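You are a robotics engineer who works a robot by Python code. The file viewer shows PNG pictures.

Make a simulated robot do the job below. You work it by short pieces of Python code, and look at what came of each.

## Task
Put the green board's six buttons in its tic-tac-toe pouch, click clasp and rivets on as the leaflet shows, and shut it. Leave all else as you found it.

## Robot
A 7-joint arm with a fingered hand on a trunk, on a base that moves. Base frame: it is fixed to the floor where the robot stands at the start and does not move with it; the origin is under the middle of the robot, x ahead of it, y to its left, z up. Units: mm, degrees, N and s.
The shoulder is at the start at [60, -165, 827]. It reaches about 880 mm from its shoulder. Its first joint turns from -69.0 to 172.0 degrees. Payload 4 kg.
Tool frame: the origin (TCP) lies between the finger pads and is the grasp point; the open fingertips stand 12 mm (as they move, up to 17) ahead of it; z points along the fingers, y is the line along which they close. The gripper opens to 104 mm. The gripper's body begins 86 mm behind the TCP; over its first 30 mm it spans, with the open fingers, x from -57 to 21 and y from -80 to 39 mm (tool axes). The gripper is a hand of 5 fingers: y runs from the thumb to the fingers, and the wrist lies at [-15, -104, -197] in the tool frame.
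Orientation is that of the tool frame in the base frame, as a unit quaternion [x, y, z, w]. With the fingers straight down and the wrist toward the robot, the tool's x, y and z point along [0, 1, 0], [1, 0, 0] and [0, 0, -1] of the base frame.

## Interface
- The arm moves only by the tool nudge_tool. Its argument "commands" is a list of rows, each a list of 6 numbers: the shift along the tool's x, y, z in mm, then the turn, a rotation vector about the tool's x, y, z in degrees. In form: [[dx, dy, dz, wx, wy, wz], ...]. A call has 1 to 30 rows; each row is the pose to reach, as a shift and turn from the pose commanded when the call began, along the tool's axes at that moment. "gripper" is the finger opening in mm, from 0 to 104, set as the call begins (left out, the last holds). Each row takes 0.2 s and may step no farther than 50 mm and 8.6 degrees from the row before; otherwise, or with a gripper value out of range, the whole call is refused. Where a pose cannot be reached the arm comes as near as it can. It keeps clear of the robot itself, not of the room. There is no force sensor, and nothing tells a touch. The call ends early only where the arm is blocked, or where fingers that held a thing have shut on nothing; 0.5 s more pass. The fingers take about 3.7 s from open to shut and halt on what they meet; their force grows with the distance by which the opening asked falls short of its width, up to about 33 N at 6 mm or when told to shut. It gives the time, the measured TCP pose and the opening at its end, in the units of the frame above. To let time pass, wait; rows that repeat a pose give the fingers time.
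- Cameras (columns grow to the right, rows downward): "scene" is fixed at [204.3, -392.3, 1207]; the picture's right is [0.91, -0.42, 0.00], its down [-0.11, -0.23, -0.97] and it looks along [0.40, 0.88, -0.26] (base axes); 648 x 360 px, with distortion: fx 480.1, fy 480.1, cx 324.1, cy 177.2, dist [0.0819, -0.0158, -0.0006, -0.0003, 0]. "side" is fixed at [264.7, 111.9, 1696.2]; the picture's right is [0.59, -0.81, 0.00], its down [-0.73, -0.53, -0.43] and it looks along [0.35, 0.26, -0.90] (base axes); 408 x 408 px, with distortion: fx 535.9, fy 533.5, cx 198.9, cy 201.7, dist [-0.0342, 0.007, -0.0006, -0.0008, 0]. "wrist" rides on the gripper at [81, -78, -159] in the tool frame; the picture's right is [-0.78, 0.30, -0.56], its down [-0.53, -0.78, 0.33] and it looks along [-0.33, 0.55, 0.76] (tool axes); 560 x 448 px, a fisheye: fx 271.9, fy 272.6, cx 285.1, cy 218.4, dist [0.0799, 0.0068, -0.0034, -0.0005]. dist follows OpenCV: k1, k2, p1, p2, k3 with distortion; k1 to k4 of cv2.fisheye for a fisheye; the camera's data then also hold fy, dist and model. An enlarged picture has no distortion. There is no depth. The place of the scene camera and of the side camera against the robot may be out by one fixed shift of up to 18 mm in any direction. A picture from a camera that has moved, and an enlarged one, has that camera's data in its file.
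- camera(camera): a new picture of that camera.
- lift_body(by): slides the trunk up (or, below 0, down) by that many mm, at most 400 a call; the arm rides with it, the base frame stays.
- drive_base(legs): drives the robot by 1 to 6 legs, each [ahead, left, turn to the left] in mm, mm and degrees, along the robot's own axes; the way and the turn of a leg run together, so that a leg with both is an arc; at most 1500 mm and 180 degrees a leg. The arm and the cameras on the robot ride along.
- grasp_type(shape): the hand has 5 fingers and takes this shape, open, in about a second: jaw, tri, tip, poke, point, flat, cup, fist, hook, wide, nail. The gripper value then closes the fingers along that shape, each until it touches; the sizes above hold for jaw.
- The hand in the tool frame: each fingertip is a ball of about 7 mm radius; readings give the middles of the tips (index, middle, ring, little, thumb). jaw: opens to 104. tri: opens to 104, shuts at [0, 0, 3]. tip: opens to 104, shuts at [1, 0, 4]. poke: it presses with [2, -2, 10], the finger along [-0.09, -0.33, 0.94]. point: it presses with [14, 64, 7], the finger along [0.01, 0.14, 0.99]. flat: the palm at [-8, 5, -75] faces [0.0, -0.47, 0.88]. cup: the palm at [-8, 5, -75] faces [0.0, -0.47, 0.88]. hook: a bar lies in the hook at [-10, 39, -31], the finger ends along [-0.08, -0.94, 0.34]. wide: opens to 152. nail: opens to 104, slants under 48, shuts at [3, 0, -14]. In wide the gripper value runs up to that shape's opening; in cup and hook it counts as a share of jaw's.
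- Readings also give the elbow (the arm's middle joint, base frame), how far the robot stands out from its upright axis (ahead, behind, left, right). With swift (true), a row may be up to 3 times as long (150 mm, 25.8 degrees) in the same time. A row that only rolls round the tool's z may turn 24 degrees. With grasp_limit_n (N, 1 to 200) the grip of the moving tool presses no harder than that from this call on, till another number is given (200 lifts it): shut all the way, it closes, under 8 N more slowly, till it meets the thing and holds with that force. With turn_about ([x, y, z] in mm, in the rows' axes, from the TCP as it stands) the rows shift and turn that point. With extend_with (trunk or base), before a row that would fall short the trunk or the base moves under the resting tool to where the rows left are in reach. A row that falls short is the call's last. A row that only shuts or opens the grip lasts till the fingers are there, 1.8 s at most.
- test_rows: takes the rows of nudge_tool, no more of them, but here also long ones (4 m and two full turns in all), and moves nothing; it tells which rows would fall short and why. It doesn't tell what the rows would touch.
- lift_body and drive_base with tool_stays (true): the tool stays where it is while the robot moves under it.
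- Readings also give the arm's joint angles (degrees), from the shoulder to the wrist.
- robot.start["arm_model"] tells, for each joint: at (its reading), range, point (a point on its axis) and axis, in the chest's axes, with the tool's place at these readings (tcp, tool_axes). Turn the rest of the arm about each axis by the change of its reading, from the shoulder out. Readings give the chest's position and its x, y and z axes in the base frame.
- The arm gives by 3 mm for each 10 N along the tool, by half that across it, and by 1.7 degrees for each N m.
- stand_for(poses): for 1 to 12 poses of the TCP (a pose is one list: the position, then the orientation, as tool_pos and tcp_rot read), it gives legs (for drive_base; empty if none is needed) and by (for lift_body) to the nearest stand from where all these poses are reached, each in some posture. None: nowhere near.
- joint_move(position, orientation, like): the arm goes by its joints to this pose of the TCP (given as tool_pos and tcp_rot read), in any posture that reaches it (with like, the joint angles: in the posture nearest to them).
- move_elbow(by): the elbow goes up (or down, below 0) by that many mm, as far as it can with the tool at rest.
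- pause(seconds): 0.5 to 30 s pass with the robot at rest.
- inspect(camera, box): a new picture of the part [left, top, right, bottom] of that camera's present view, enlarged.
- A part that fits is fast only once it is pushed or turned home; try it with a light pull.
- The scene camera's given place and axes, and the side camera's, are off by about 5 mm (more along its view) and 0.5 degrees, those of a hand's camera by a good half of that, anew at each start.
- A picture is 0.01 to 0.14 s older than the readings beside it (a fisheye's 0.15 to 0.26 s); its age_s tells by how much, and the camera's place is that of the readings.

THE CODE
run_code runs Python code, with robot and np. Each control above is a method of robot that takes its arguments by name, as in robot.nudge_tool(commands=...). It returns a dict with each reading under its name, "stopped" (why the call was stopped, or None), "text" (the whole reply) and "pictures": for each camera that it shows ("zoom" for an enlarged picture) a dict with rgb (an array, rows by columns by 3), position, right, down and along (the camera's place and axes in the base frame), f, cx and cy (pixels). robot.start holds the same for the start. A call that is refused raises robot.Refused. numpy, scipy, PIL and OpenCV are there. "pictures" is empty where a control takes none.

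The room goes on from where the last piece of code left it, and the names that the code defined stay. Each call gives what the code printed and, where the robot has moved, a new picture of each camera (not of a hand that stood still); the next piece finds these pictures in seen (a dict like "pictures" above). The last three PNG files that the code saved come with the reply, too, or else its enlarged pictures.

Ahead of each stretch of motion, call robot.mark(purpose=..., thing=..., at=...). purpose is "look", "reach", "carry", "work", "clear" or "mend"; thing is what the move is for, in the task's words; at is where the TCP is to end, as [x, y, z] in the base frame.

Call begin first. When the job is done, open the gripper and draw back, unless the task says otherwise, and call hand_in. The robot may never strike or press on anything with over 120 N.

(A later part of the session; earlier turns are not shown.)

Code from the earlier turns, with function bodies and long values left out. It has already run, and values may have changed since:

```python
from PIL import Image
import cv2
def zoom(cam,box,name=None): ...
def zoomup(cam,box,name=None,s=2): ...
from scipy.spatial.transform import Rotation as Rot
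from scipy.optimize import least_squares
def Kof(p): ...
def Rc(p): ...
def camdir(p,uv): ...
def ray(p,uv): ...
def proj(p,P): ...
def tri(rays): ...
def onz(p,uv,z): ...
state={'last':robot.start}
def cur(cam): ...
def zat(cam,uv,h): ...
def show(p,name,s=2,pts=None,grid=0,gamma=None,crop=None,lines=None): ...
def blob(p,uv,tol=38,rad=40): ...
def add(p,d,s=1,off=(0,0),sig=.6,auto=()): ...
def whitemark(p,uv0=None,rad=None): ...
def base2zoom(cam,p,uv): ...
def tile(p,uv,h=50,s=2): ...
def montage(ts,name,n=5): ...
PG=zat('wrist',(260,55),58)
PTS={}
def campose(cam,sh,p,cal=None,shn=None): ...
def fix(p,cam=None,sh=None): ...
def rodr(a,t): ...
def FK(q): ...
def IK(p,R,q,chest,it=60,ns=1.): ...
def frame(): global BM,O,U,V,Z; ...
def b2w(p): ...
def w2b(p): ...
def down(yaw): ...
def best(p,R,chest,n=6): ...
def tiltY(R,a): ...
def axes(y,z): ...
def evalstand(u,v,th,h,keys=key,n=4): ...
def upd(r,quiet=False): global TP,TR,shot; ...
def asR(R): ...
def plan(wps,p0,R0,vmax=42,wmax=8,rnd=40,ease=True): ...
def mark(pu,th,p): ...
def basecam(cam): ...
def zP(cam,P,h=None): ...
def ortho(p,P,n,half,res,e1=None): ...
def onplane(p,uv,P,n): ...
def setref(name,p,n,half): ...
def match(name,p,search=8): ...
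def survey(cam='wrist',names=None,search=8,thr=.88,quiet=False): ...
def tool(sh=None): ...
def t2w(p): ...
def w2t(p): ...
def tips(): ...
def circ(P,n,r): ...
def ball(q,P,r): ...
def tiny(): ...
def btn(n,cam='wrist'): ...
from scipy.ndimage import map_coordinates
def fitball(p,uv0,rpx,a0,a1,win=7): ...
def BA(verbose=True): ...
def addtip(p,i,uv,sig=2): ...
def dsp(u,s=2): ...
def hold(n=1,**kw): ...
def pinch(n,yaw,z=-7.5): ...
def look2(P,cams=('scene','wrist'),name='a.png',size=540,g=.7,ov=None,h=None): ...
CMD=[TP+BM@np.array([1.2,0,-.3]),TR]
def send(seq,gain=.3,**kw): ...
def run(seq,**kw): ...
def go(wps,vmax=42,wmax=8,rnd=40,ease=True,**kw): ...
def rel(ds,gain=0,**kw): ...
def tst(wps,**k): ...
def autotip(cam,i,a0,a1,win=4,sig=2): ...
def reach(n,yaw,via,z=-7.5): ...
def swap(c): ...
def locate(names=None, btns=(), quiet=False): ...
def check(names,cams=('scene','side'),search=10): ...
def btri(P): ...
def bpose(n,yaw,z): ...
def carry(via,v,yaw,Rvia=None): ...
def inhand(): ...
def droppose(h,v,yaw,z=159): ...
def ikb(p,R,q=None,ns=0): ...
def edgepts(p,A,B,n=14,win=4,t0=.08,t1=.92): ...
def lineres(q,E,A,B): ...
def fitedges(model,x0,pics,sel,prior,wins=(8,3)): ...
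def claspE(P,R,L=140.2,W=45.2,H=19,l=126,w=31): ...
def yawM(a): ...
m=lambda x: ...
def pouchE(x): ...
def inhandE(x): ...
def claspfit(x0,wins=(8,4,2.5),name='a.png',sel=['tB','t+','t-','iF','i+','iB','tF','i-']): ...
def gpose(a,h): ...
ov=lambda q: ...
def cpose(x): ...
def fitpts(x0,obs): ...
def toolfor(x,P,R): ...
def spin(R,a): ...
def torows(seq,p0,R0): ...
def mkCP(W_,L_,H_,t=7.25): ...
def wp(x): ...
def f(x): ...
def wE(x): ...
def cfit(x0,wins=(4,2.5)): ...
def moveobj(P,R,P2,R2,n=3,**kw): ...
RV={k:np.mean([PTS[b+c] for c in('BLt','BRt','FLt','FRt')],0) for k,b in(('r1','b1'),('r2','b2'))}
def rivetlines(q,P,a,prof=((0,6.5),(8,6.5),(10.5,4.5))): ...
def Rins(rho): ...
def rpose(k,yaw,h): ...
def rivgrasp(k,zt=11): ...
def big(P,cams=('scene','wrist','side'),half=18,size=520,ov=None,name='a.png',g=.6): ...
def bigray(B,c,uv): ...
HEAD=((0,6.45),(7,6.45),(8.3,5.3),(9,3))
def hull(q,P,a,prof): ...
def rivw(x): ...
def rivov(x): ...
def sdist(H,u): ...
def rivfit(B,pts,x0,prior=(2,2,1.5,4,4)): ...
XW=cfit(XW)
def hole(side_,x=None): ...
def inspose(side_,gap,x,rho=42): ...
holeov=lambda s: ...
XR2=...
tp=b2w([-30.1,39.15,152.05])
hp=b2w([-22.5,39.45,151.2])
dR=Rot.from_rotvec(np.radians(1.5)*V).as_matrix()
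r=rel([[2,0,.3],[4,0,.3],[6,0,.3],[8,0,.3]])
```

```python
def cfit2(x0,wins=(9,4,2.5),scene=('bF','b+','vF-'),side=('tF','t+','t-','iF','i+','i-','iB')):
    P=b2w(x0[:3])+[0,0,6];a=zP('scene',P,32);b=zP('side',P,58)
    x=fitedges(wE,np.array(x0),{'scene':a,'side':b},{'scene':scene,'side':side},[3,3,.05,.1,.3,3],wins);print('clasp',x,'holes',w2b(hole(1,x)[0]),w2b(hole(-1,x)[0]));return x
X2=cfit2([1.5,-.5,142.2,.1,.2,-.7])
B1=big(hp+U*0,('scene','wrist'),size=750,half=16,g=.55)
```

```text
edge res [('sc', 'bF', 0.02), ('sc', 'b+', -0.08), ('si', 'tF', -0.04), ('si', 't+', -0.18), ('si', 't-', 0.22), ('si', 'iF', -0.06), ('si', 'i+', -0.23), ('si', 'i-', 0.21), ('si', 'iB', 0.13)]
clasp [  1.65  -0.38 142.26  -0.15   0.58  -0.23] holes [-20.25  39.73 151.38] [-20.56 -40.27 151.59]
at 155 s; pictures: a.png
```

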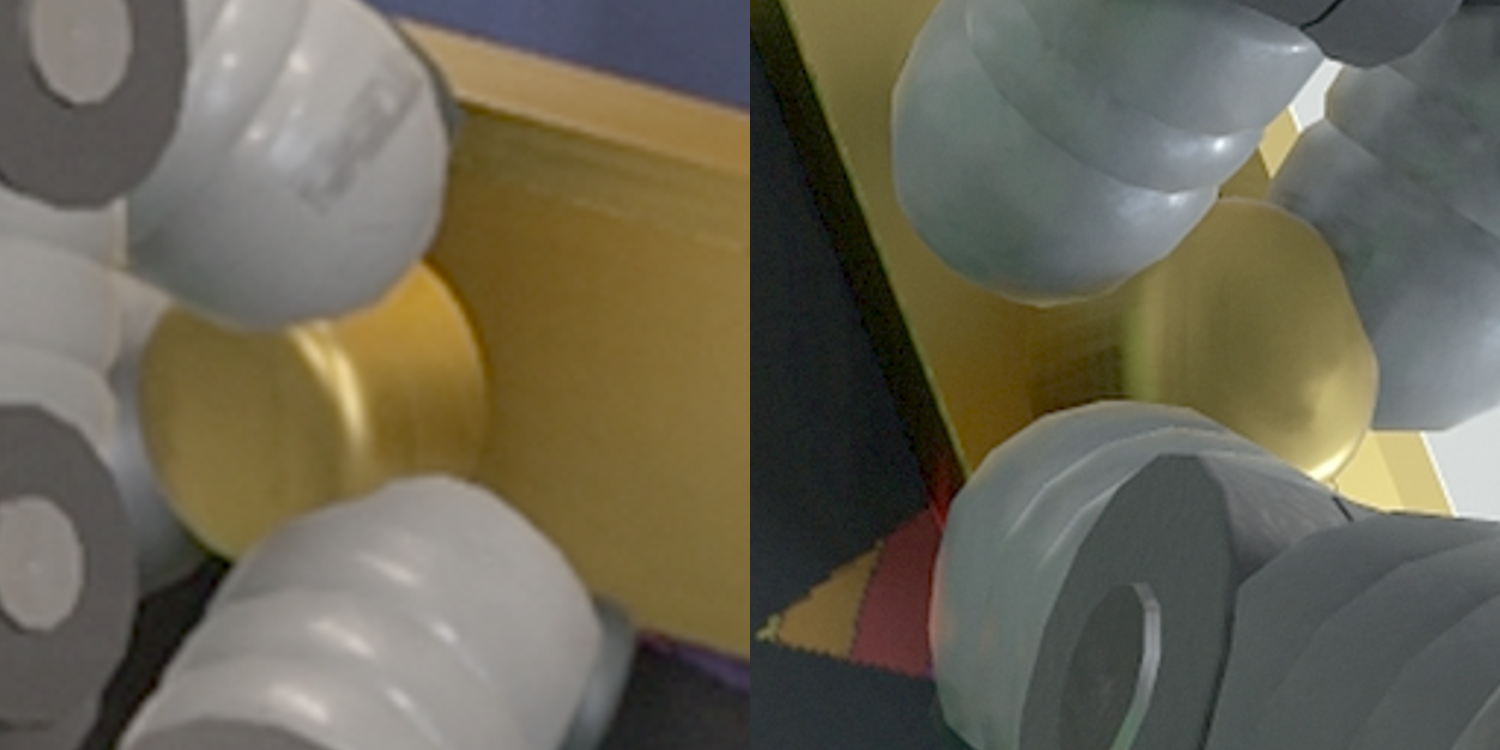

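```python
XR3=rivfit(B1,{('scene','h'):[(139,400),(150,340),(155,480),(195,535),(440,275),(475,330),(488,400),(480,455)],('wrist','h'):[(1260,198),(1320,235),(1365,330),(1378,390),(1362,450),(1028,380),(1032,330)]},XR2,prior=(2,2,3,2,2))
P,a=rivw(XR3);print('head',w2b(P),'axis',np.degrees(a@BM))
def headgap(B,c,pts,hp,n):
    p,o,s,i,size=B[c];q=fix(p);e=np.cross(n,q['position']-hp);e/=np.linalg.norm(e)
    f=lambda x:[sdist(hull(q,hp-n*x[0]+e*x[1],n,HEAD),dsp((u[0]-i*size,u[1]),s)+o) for u in pts]
    return least_squares(f,[1,0],jac=lambda x:np.array([(np.array(f(x+d))-f(x-d))/.04 for d in np.eye(2)*.02]).T).x
print(headgap(B1,'scene',[(139,400),(150,340),(155,480),(195,535),(440,275),(475,330),(488,400),(480,455)],*hole(1,X2)));print(w2b(tips()[[0,1,4]]));tiny()
```

```text
rivet [-1.96  0.88  8.76  4.22 -0.92] res [ 0.08 -0.05  0.26  0.26  0.21  0.21  0.1   0.05  0.21  0.11 -0.15  0.2   0.18  0.13  0.09]
head [-23.97  38.87 151.4 ] axis [57.23  2.34 -1.43]
[2.72 0.53]
[[-29.17  49.17 147.88]
 [-30.81  39.26 161.77]
 [-30.53  31.47 142.39]]
at 155 s; pictures: t.png
```

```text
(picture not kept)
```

```python
mark('work','rivet',TP-U*15)
rel([[-3,0,-.4],[-6,0,-.8]])
r=rel([[0,0,0]]*3+[[-3,0,0],[-8,0,0],[-13,0,0],[-17,0,0]],gripper=19);print(r['fingertips'])
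X2=cfit2([1,-.5,142.2,.1,.2,-.3],scene=('bF','b+'))
B1=big(hp-U*6,('scene','side','wrist'),size=520,half=18,ov=lambda q:[np.vstack([h,h[:1]]) for h in [hull(q,hole(1,X2)[0]-U*3,U,HEAD)]]);
```

```text
shot 66 t 155.5 stop None B [-32.96  39.79 149.11] grip 5.7 q [  58.   40. -123.  117.  -86.  -89.   74.]
   rows 2 err [-0.64 -0.02 -0.52] [-0.16  0.   -0.13]
shot 67 t 158.0 stop None B [-48.48  38.46 149.11] grip 20.4 q [  56.   40. -123.  118.  -88.  -90.   72.]
   rows 7 err [ 0.85 -1.36 -0.52] [-0.22  0.05 -0.2 ]
[[8.4, 15.9, 4.1], [-8.7, 16.3, 3.8], [-24.9, -6.7, -55.3], [-36.5, -8.0, -62.0], [0.0, -16.6, 2.7]]
   edge res [('sc', 'bF', 0.1), ('si', 'tF', -0.04), ('si', 't+', -0.19), ('si', 't-', 0.2), ('si', 'iF', -0.04), ('si', 'i+', -0.21), ('si', 'i-', 0.19), ('si', 'iB', 0.08)]
clasp [ -0.15  -0.43 142.18  -0.14  -0.14  -0.35] holes [-22.08  39.72 151.03] [-22.56 -40.28 151.22]
at 158 s; pictures: scene, wrist, side, a.png
```

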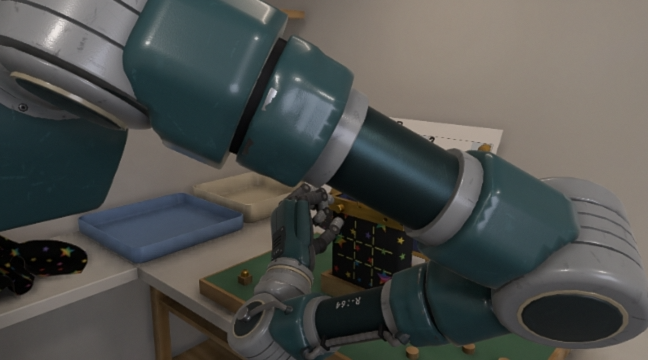

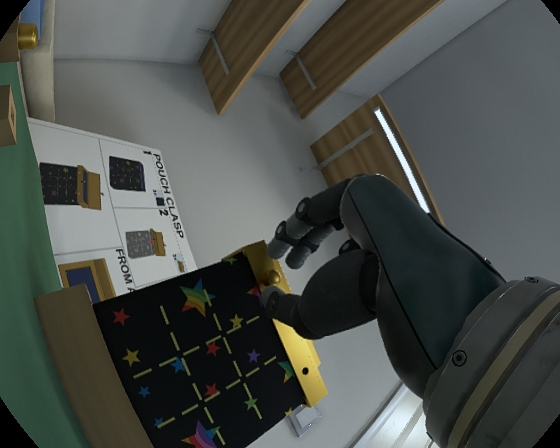

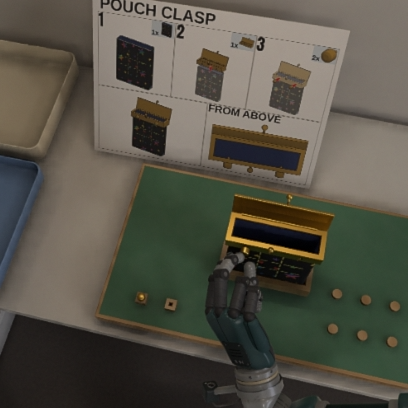

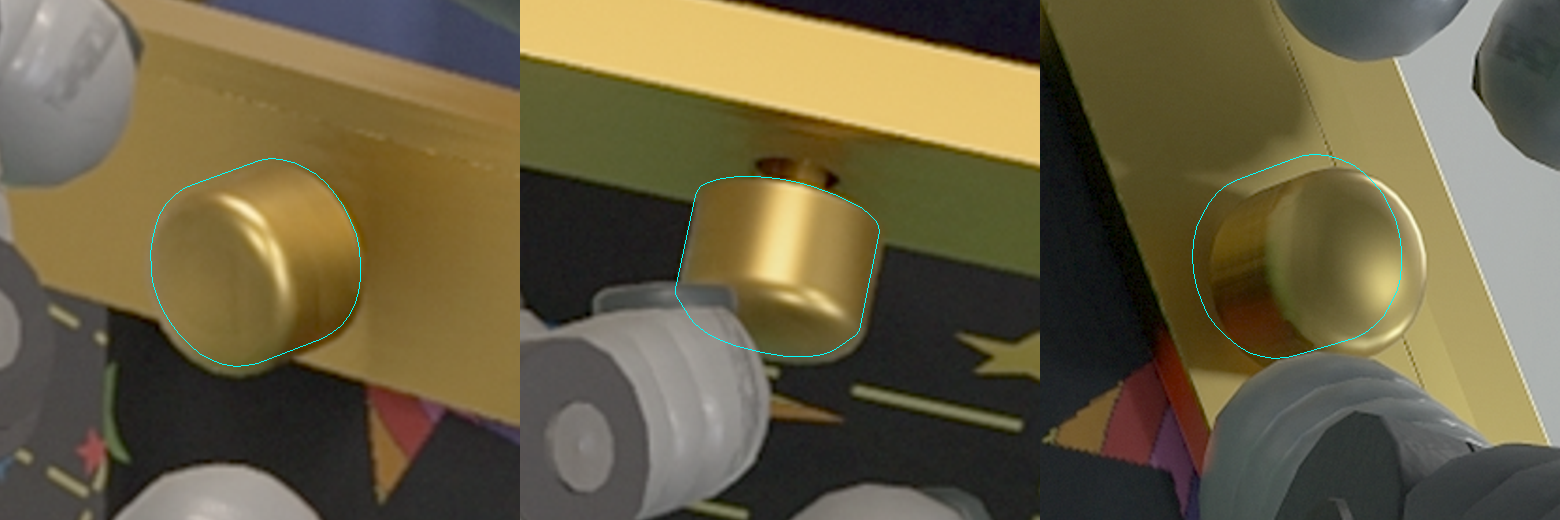

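```python
def press(side_,over=6):
    r=hold(1,gripper=0,grasp_limit_n=30);print(r['fingertips'])
    Hp=hole(side_,X2)[0]+[0,0,-.3];d=(Hp-t2w([0,2,10]))@BM;print('lateral',d[1:])
    du=-38.2+over-w2b(CMD[0])[0];mark('work','rivet',CMD[0]+U*(du-over))
    r=rel([[du*t,d[1],d[2]] for t in(.1,.25,.4,.55,.7,.85,1)]);print(r['fingertips'])
press(1)
X3=cfit2([1.6,-.4,142.2,-.1,.55,-.3],scene=('bF','b+'))
gapov=lambda s,x,g=0:(lambda q:[np.vstack([h,h[:1]]) for h in [hull(q,hole(s,x)[0]-U*g,U,HEAD)]])
B1=big(hp-U*6,('scene','side','wrist'),size=520,half=18,ov=gapov(1,X3));
```

```text
shot 68 t 159.3 stop None B [-48.59  38.94 148.61] grip 0.1 q [  56.   40. -123.  118.  -88.  -90.   72.]
[[6.4, 2.7, 3.5], [-10.6, 2.3, 1.9], [-25.0, -6.9, -58.1], [-36.2, -8.3, -63.9], [-2.3, -2.3, 0.8]]
lateral [-0.52  0.27]
shot 69 t 161.2 stop None B [-38.5   40.34 148.71] grip 0.1 q [  58.   40. -123.  117.  -87.  -90.   73.]
   rows 7 err [-6.3   1.04 -1.19] [-0.08 -0.12 -0.08]
[[8.1, 2.7, 3.9], [-7.8, 1.7, 1.4], [-24.2, -6.2, -60.4], [-36.8, -6.5, -67.2], [0.1, -2.8, 2.4]]
   edge res [('sc', 'bF', 0.05), ('sc', 'b+', -0.14), ('si', 'tF', -0.04), ('si', 't+', -0.2), ('si', 't-', 0.24), ('si', 'iF', -0.06), ('si', 'i+', -0.2), ('si', 'i-', 0.21), ('si', 'iB', 0.08)]
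clasp [  1.62  -0.49 142.24  -0.06   1.02  -0.31] holes [-20.14  39.64 151.59] [-20.58 -40.36 151.69]
at 161 s; pictures: scene, wrist, side, a.png
```

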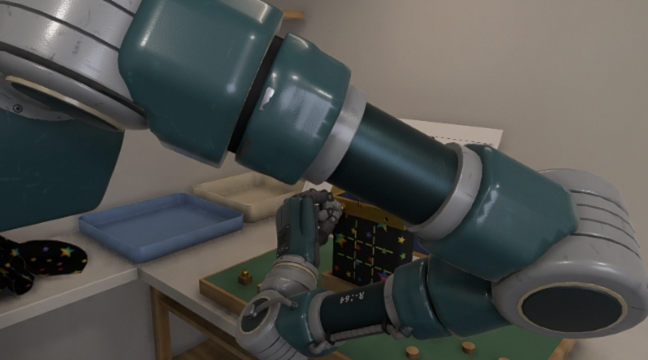

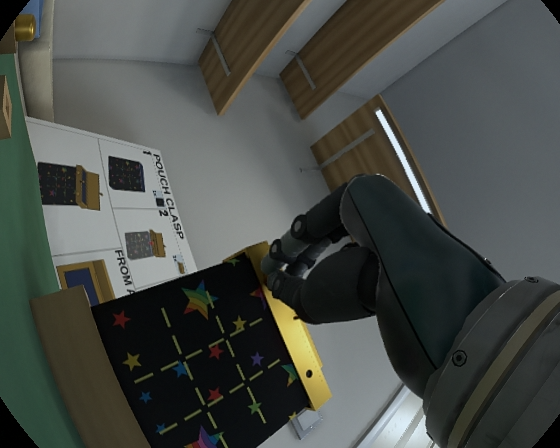

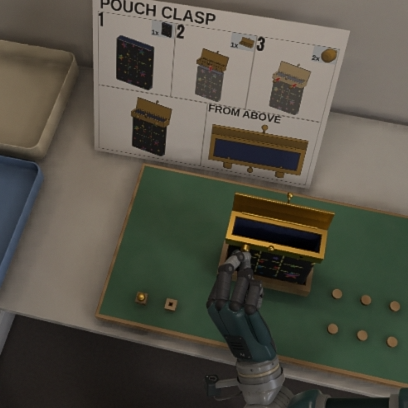

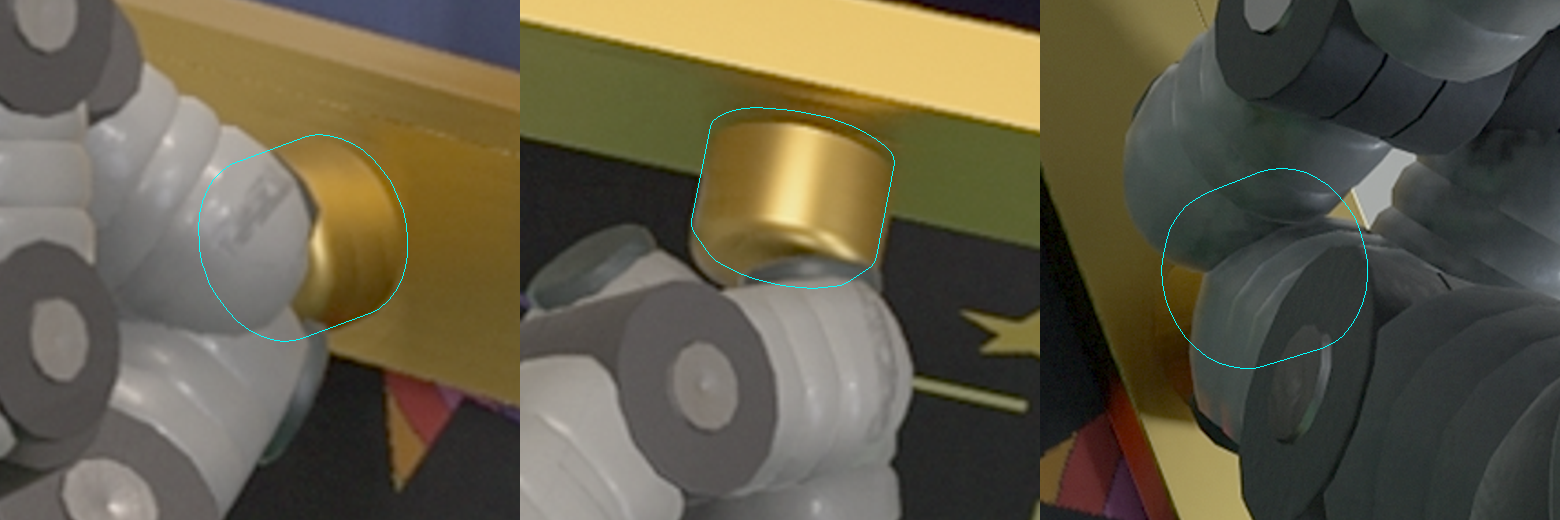

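```python
LP=np.array([PTS[k] for k in('Lc1','LpinkS','LredS','L0','L1','L2','L5','L6','L7')]);c0=LP.mean(0);nL=np.linalg.svd(LP-c0)[2][2];nL*=np.sign(nL[2])
SD=basecam('side');Pq=onplane(SD,(227,173),c0,nL);p=zP('side',Pq);I,e1,e2=ortho(fix(p),Pq,nL,20,.06)
I2,_,_=ortho(fix(PG),onplane(SD,(279,182),c0,nL),nL,20,.06)
B1=big(hp-U*2,('side',),size=667,half=12,name='b.png')
montage([Image.fromarray((255*(a/255.)**.6).astype(np.uint8)) for a in(I,I2)],'a.png')
print(np.linalg.norm(onplane(SD,(227.3,175),c0,nL)-onplane(SD,(279.3,184.5),c0,nL)))
```

```text
100.16396119367046
at 161 s; pictures: b.png, a.png
```

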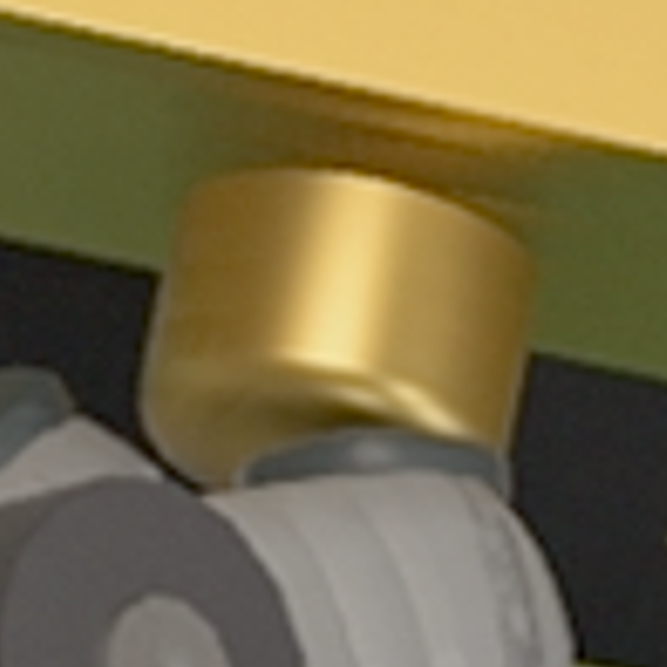

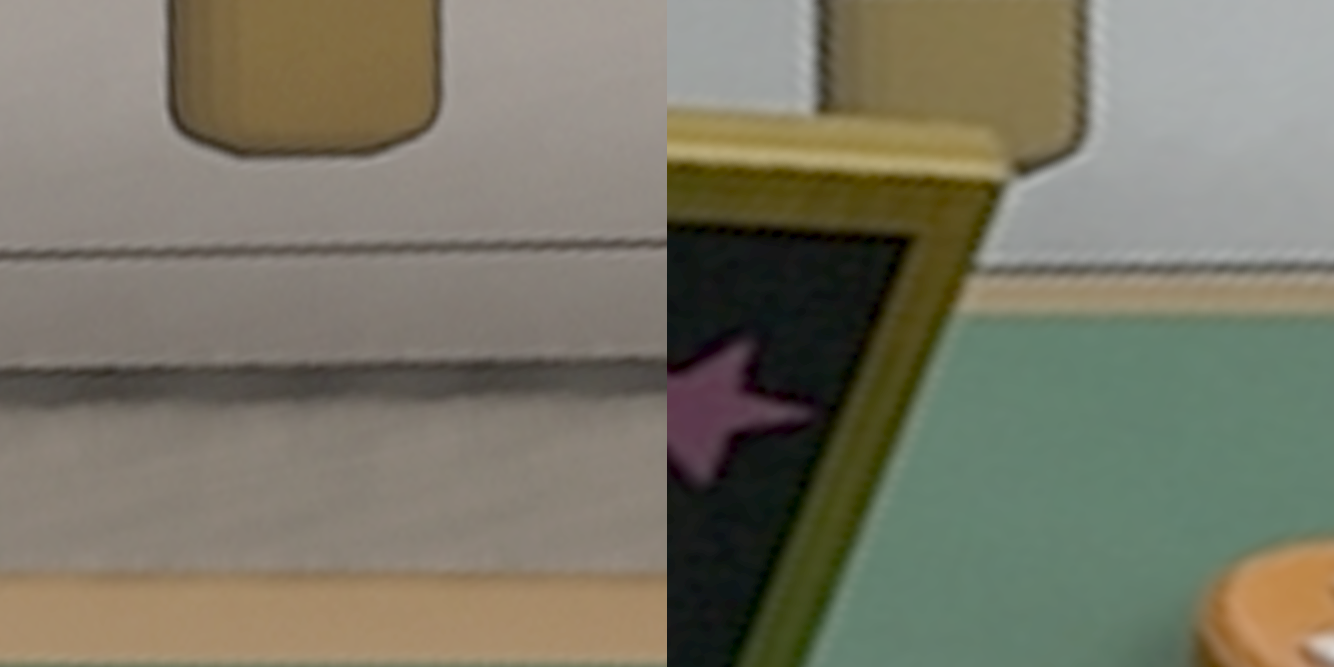

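```python
Pq2=Pq-e2*22-e1*2;p=zP('side',Pq2);I,_,_=ortho(fix(p),Pq2,nL,18,.05)
Image.fromarray((255*(I/255.)**.6).astype(np.uint8)).save('a.png')
print(headgap(B1,'side',[(200,184),(260,169),(340,170),(440,195),(510,236),(535,300),(520,400),(165,280),(142,380)],*hole(1,X3)))
```

```text
[1.06 0.34]
at 161 s; pictures: a.png
```

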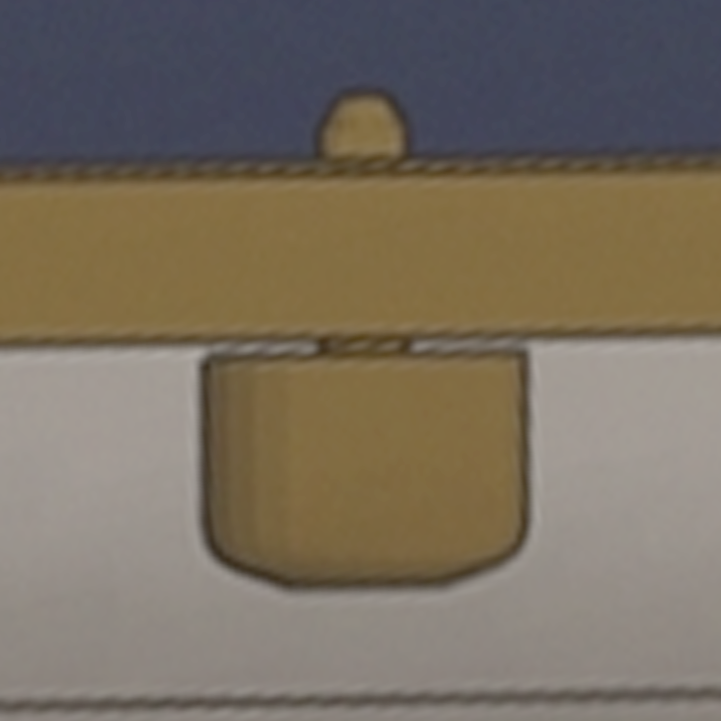

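```python
def sidegap(side_,x):
    Hp,n=hole(side_,x);p=zP('side',Hp);q=fix(p);e=np.cross(Z,n)
    g=cv2.GaussianBlur(p['rgb'].astype(np.float32).sum(2),(0,0),.6);out=[]
    for ang in(-15,0,15):
        s=np.arange(-.3,6,.02);uv=proj(q,Hp+6.45*(np.cos(np.radians(ang))*Z+np.sin(np.radians(ang))*e)-s[:,None]*n);v=map_coordinates(g,[uv[:,1],uv[:,0]],order=1);out.append(s[10+np.argmax(v[20:]-v[:-20])])
    return np.round(out,2)
print('gap pressed',sidegap(1,X3))
def pull(side_):
    mark('work','rivet',TP+U*4)
    rel([[-3,0,-.3],[-6,0,-.6],[-9,0,-.8]])
    hold(1,gripper=19)
    d=(hole(side_,X2)[0]-t2w([0,.8,10]))@BM;du=-34-w2b(TP)[0];print(d,du)
    rel([[du*t,d[1],d[2]] for t in(.4,.8,1)])
    r=hold(1,gripper=0,grasp_limit_n=12);print(r['fingertips'])
    Xa=cfit2([0,-.4,142.2,-.1,-.1,-.3],scene=('bF','b+'))
    r=rel([[-1.5,0,0],[-3,0,0],[-4,0,0]]);print(r['fingertips'])
    Xb=cfit2([-2,-.4,142.2,-.1,-.9,-.3],wins=(12,5,2.5),scene=('bF','b+'))
    big(hole(side_,Xb)[0]-U*5,('scene','side','wrist'),size=520,half=18,ov=gapov(side_,Xb,.8))
pull(1)
```

```text
gap pressed [1.   0.96 1.12]
shot 70 t 162.3 stop None B [-41.15  40.51 148.91] grip 0.1 q [  57.   40. -123.  118.  -87.  -90.   73.]
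   rows 3 err [ 0.05  1.21 -0.19] [-0.16  0.   -0.13]
shot 71 t 163.7 stop None B [-41.59  40.26 148.91] grip 21.2 q [  57.   40. -123.  118.  -87.  -90.   73.]
[ 9.54 -1.07  1.14] 7.587782073137312
shot 72 t 164.8 stop None B [-33.62  37.78 150.01] grip 20.6 q [  58.   40. -123.  117.  -87.  -89.   74.]
   rows 3 err [-0.   -0.45 -0.23] [-0.08 -0.12 -0.08]
shot 73 t 166.3 stop None B [-33.89  37.9  150.01] grip 2.2 q [  58.   40. -123.  117.  -87.  -89.   74.]
[[8.6, 5.0, 2.7], [-7.8, 10.3, 5.2], [-24.8, -7.2, -59.6], [-35.9, -7.3, -66.1], [0.2, -9.9, 2.6]]
   edge res [('sc', 'bF', 0.02), ('sc', 'b+', -0.14), ('si', 'tF', -0.0), ('si', 't+', -0.16), ('si', 't-', 0.25), ('si', 'iF', -0.04), ('si', 'i+', -0.2), ('si', 'i-', 0.25), ('si', 'iB', 0.09)]
clasp [  1.42  -0.84 142.17  -0.02   0.81  -0.07] holes [-20.56  39.19 151.47] [-20.65 -40.81 151.5 ]
shot 74 t 167.4 stop None B [-37.24  38.48 148.61] grip 2.6 q [  57.   40. -123.  117.  -87.  -90.   74.]
   rows 3 err [ 0.38  0.25 -1.63] [-0.08 -0.12 -0.08]
[[8.6, 5.0, 2.7], [-9.4, 10.3, 4.2], [-25.0, -5.2, -65.3], [-37.1, -4.7, -69.7], [0.2, -9.9, 2.6]]
   edge res [('sc', 'bF', -0.02), ('sc', 'b+', -0.14), ('si', 'tF', 0.01), ('si', 't+', -0.16), ('si', 't-', 0.28), ('si', 'iF', 0.02), ('si', 'i+', -0.2), ('si', 'i-', 0.24), ('si', 'iB', -0.01)]
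clasp [ -1.87  -1.02 142.27  -0.04  -1.01  -0.17] holes [-24.06  39.06 150.85] [-24.29 -40.94 150.91]
at 167 s; pictures: scene, wrist, side, a.png
```

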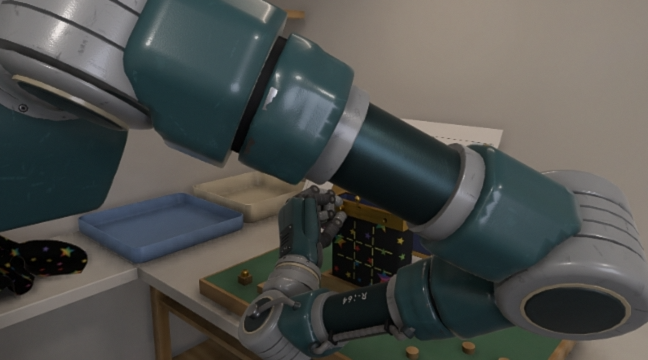

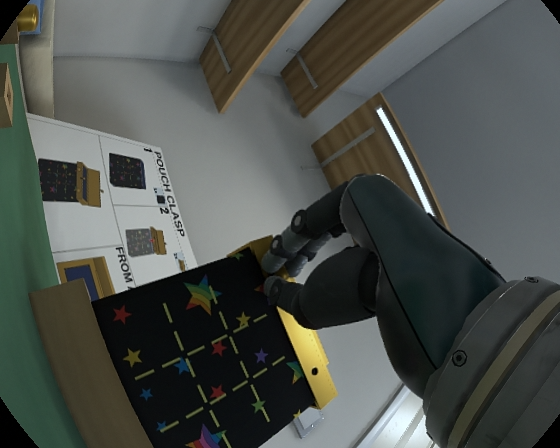

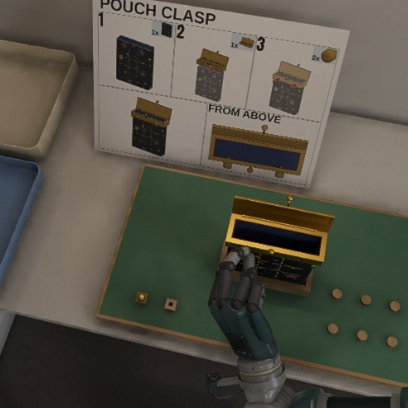

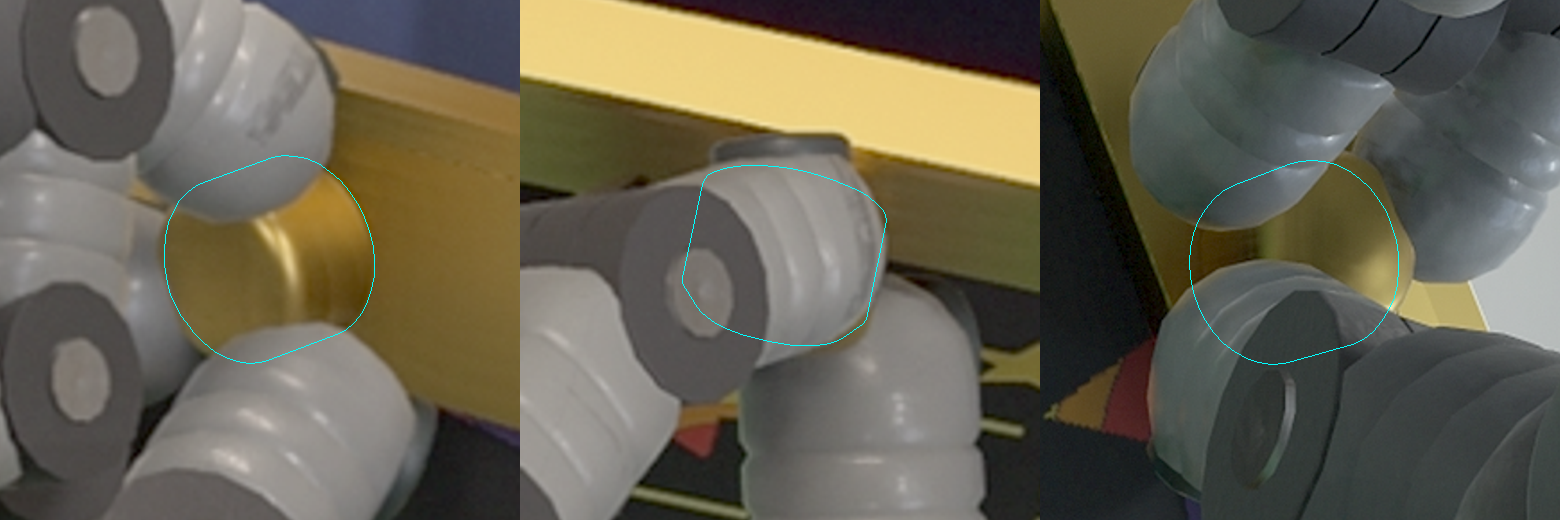

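```python
mark('clear','rivet',TP-U*50)
r=rel([[1.5,0,0]]*4+[[-3,0,0],[-10,0,0],[-18,0,0]],gripper=23)
w=[(CMD[0]-U*40,CMD[1],35),(rpose('r1',25,75)[0],down(25),40),rpose('r1',25,30)]
if tst(w):
    mark('reach','rivet',rpose('r1',25,11)[0]);r=go(w);upd(robot.pause(seconds=.5));locate()
    print('rivet in tool',w2t(RV['r1']))
    XW=cfit([-.2,-.8,142.2,0,-.2,-.2],(9,4,2.5));print('gap',sidegap(1,XW))
    look2(RV['r1']+[0,0,15],('scene','wrist'),size=450,name='b.png',ov=lambda q:[ball(q,t,r) for t,r in zip(tips()[[0,1,4]],(7.1,7.1,8))]+rivetlines(q,RV['r1'],-Z,((0,6.5),(7,6.5))));
```

```text
shot 75 t 169.3 stop None B [-56.57  38.15 150.61] grip 23.1 q [  56.   41. -124.  120.  -89.  -90.   71.]
   rows 7 err [-0.95 -0.08  0.37] [-0.08 -0.12 -0.08]
16 every row is in reach

shot 76 t 172.9 stop None B [-97.45 191.08  41.21] grip 23.1 q [ 39.  14. -74. 119.  12. -92.  57.]
   rows 16 err [-1.47  1.52 -1.52] [ 0.08 -0.08 -0.15]
shot 77 t 173.4 stop None B [-97.19 191.19  41.71] grip 23.1 q [ 39.  14. -74. 119.  12. -92.  57.]
   locate 10 [0.64 0.04 0.26] [ 0.02 -0.04 -0.06] rms 0.64
rivet in tool [-1.76  1.03 29.24]
   edge res [('sc', 'bF', 0.02), ('sc', 'b+', -0.04), ('sc', 'vB+', 0.15), ('sc', 't-', -0.0), ('si', 'tF', 0.02), ('si', 't+', -0.1), ('si', 't-', 0.32), ('si', 'iF', -0.0), ('si', 'i+', -0.14), ('si', 'i-', 0.31), ('si', 'iB', 0.09)]
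clasp [ -0.05  -0.66 142.14   0.15  -0.     0.14]
gap [1.1  1.14 1.18]
at 173 s; pictures: scene, wrist, side, a.png, b.png
```

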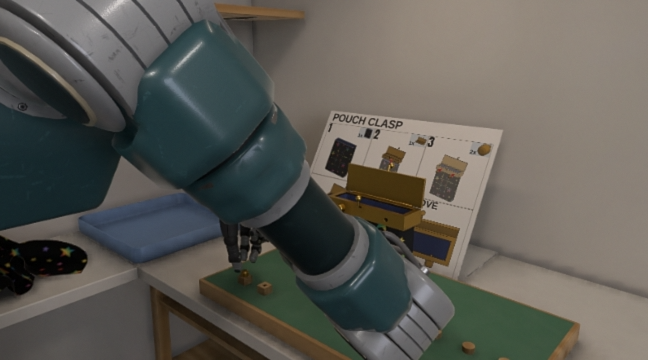

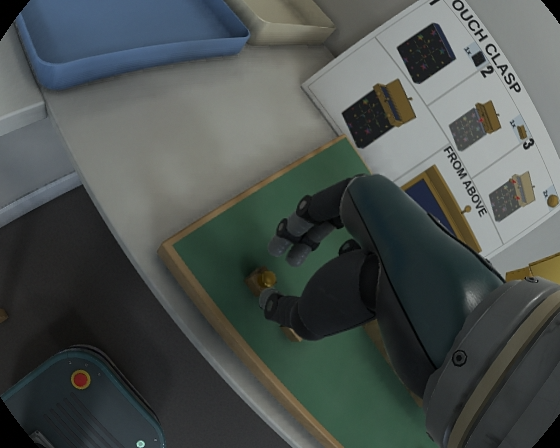

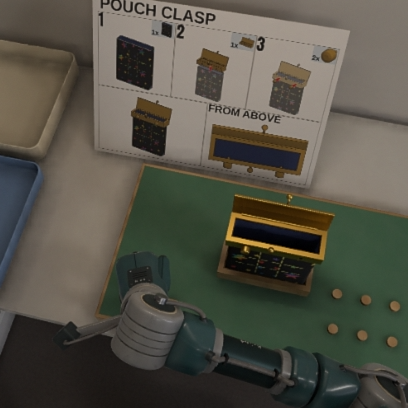

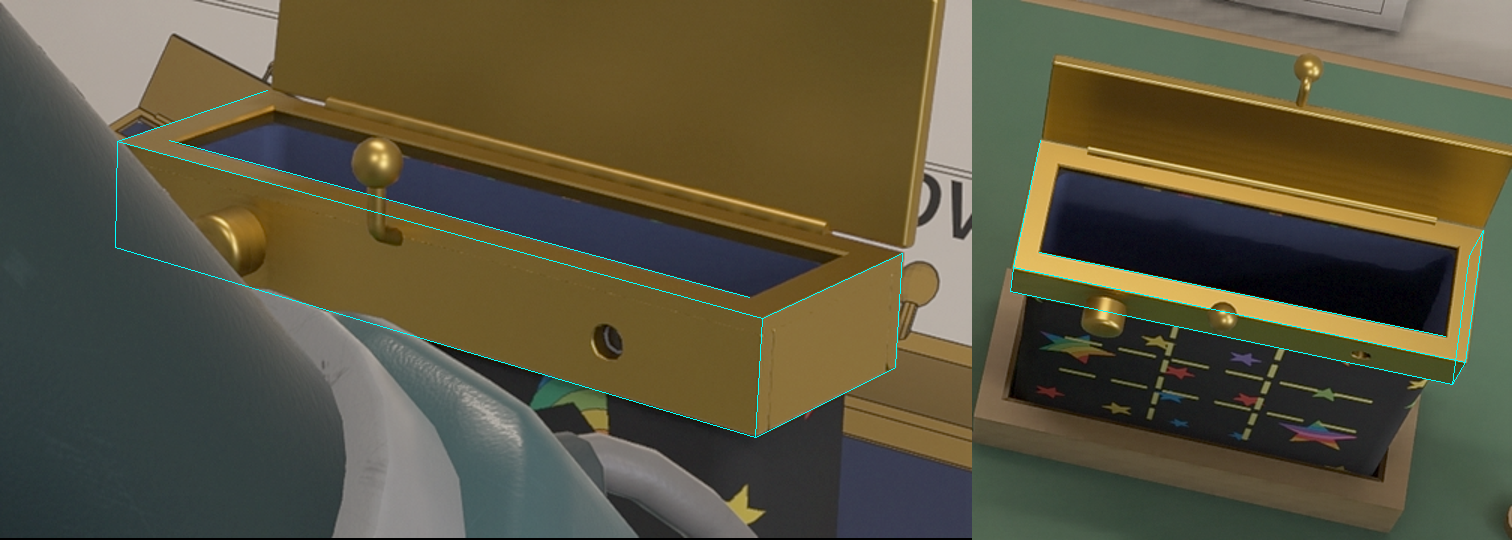

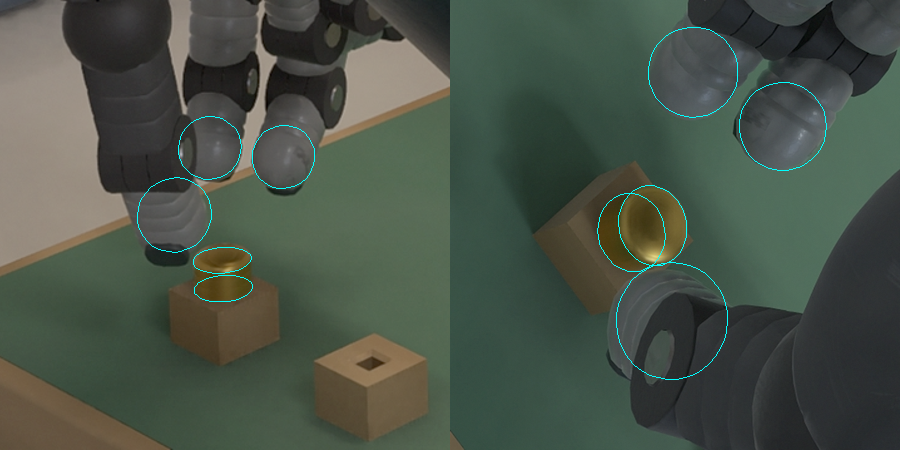

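```python
rivgrasp('r1',10.6)
mark('carry','rivet',b2w([-33,-40,151]))
r=rel([[0,0,4],[0,0,9],[0,0,15],[0,0,22],[0,0,30]],gain=.3);print(r['fingertips'])
B1=big(t2w([-1,1,10]),('scene','wrist'),size=700)
```

```text
shot 78 t 174.5 stop None B [-96.46 189.34  23.51] grip 23.1 q [ 37.  15. -75. 118.  10. -89.  57.]
   rows 4 err [-0.57  1.   -0.12] [ 0.06 -0.06 -0.11]
[ 0.23  1.19 11.04]
shot 79 t 176.8 stop None B [-96.61 189.51  23.71] grip 5.6 q [ 37.  16. -75. 118.  10. -89.  57.]
[[9.6, 6.0, 3.8], [-10.3, 10.2, 4.4], [-25.2, -6.3, -64.9], [-35.9, -7.0, -69.0], [-0.5, -8.4, 2.1]]
   locate 9 [-0.17  1.17 -0.32] [-0.01 -0.12  0.02] rms 0.72
rivet in tool [-1.37  1.5  10.67]
shot 80 t 178.2 stop None B [-95.15 187.35  51.71] grip 4.2 q [ 40.  15. -74. 121.  13. -93.  57.]
   rows 5 err [ 0.75 -0.99 -1.92] [ 0.06 -0.06 -0.11]
[[9.6, 6.0, 3.8], [-9.0, 9.0, 2.8], [-25.1, -3.7, -65.9], [-36.8, -4.5, -70.8], [0.1, -10.6, 2.2]]
at 178 s; pictures: scene, wrist, side, a.png
```

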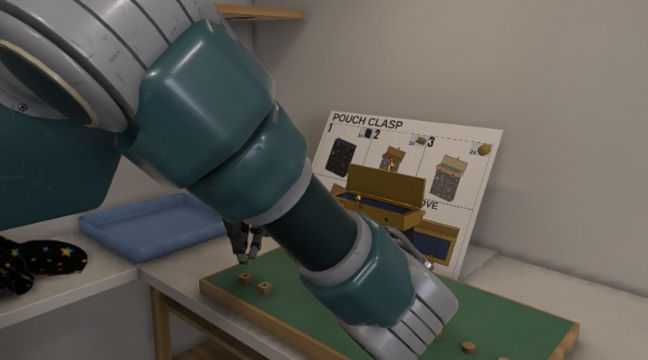

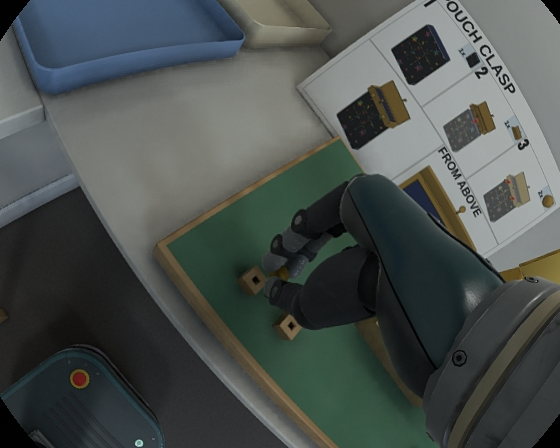

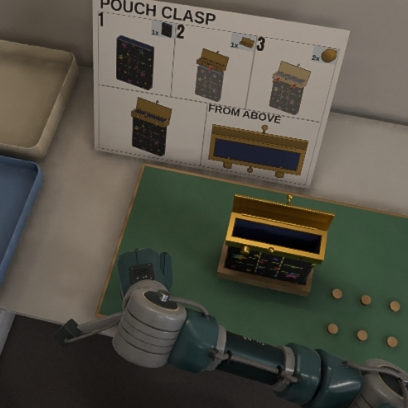

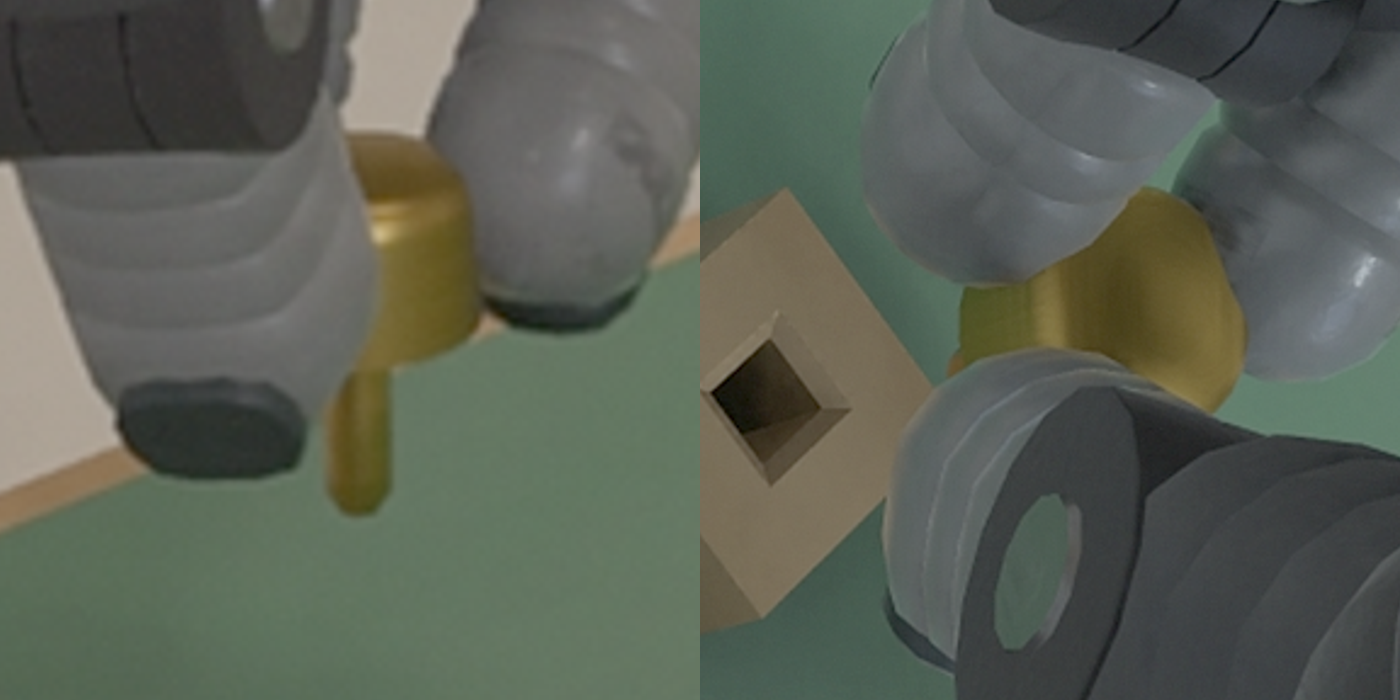

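```python
HEAD=((0,6.5),(7,6.5),(8.1,5.6),(9,3.2));PIN=((0,1.7),(-9.5,1.7),(-10.7,.9))
XR=rivfit(B1,{('scene','h'):[(365,132),(420,140),(460,175),(473,230),(478,310),(440,352),(395,366)],('scene','p'):[(390,390),(390,480),(327,480),(325,430),(358,517)],('wrist','h'):[(1150,187),(1200,222),(1236,300),(1246,345),(1222,402),(959,320),(963,290)],('wrist','p'):[(948,366),(956,352)]},[-1.5,.5,9,0,0])
pe,Re=inspose(-1,6,XR);print(w2b(hole(-1)[0]),w2b(pe))
w=[(pe+BM@[-45,0,0],Re,40),(pe,Re)]
for p,R in plan(w,*CMD)[::2]: print(w2b(p).round(),w2b(p+R.apply([-45,32,-40])).round(),w2b(p+R.apply([-55,35,-85])).round(),w2b(p+R.apply([86,-86,-170])).round(),w2b(p+R.apply([-15,-104,-197])).round())
if tst(w):
    mark('carry','rivet',pe);r=go(w,vmax=32);print(w2b(r['elbow']))
    upd(robot.pause(seconds=.5))
    B1=big(t2w([-1,1,16]),size=520,half=20,ov=lambda q:rivov(XR)(q)+holeov(-1)(q),name='b.png')
    B1=big(t2w([-1,1,16]),size=520,half=20)
```

```text
rivet [-0.88  1.2   8.47 -1.43 -0.83] res [ 0.06  0.03 -0.29 -0.02  0.02  0.08  0.06  0.08 -0.18  0.02 -0.02 -0.07  0.18 -0.03 -0.31  0.05 -0.19 -0.16 -0.09 -0.09 -0.07]
[-22.1  -40.74 151.03] [-47.56 -41.19 149.59]
[-96. 182.  56.] [-49. 155.  98.] [-44. 147. 143.] [-218.  223.  220.] [-192.  125.  249.]
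[-95. 150.  69.] [-58. 127. 121.] [-63. 120. 167.] [-252.  191.  201.] [-230.   94.  238.]
[-95. 114.  84.] [-72.  93. 145.] [-88.  88. 188.] [-281.  151.  171.] [-266.   56.  216.]
[-94.  77. 100.] [-87.  59. 165.] [-113.   55.  203.] [-298.  108.  134.] [-291.   15.  185.]
[-94.  40. 115.] [-103.   25.  181.] [-138.   20.  211.] [-300.   63.   95.] [-303.  -28.  150.]
[-93.   3. 131.] [-118.  -11.  193.] [-159.  -16.  213.] [-289.   16.   57.] [-302.  -73.  114.]
[-86. -33. 146.] [-126.  -46.  200.] [-170.  -53.  209.] [-257.  -32.   26.] [-281. -120.   80.]
[-48. -41. 150.] [-87. -54. 204.] [-132.  -61.  213.] [-218.  -40.   29.] [-242. -128.   83.]
15 every row is in reach

shot 81 t 182.4 stop None B [-47.34 -41.29 149.81] grip 4.0 q [  43.   60. -107.  121.  -99.  -75.   86.]
   rows 15 err [ 0.23 -0.1   0.22] [-0.19 -0.23 -0.07]
[-296.59 -387.47  258.91]
shot 82 t 182.9 stop None B [-47.17 -41.15 149.71] grip 4.0 q [  43.   60. -107.  121.  -99.  -75.   86.]
at 183 s; pictures: scene, wrist, side, b.png, a.png
```

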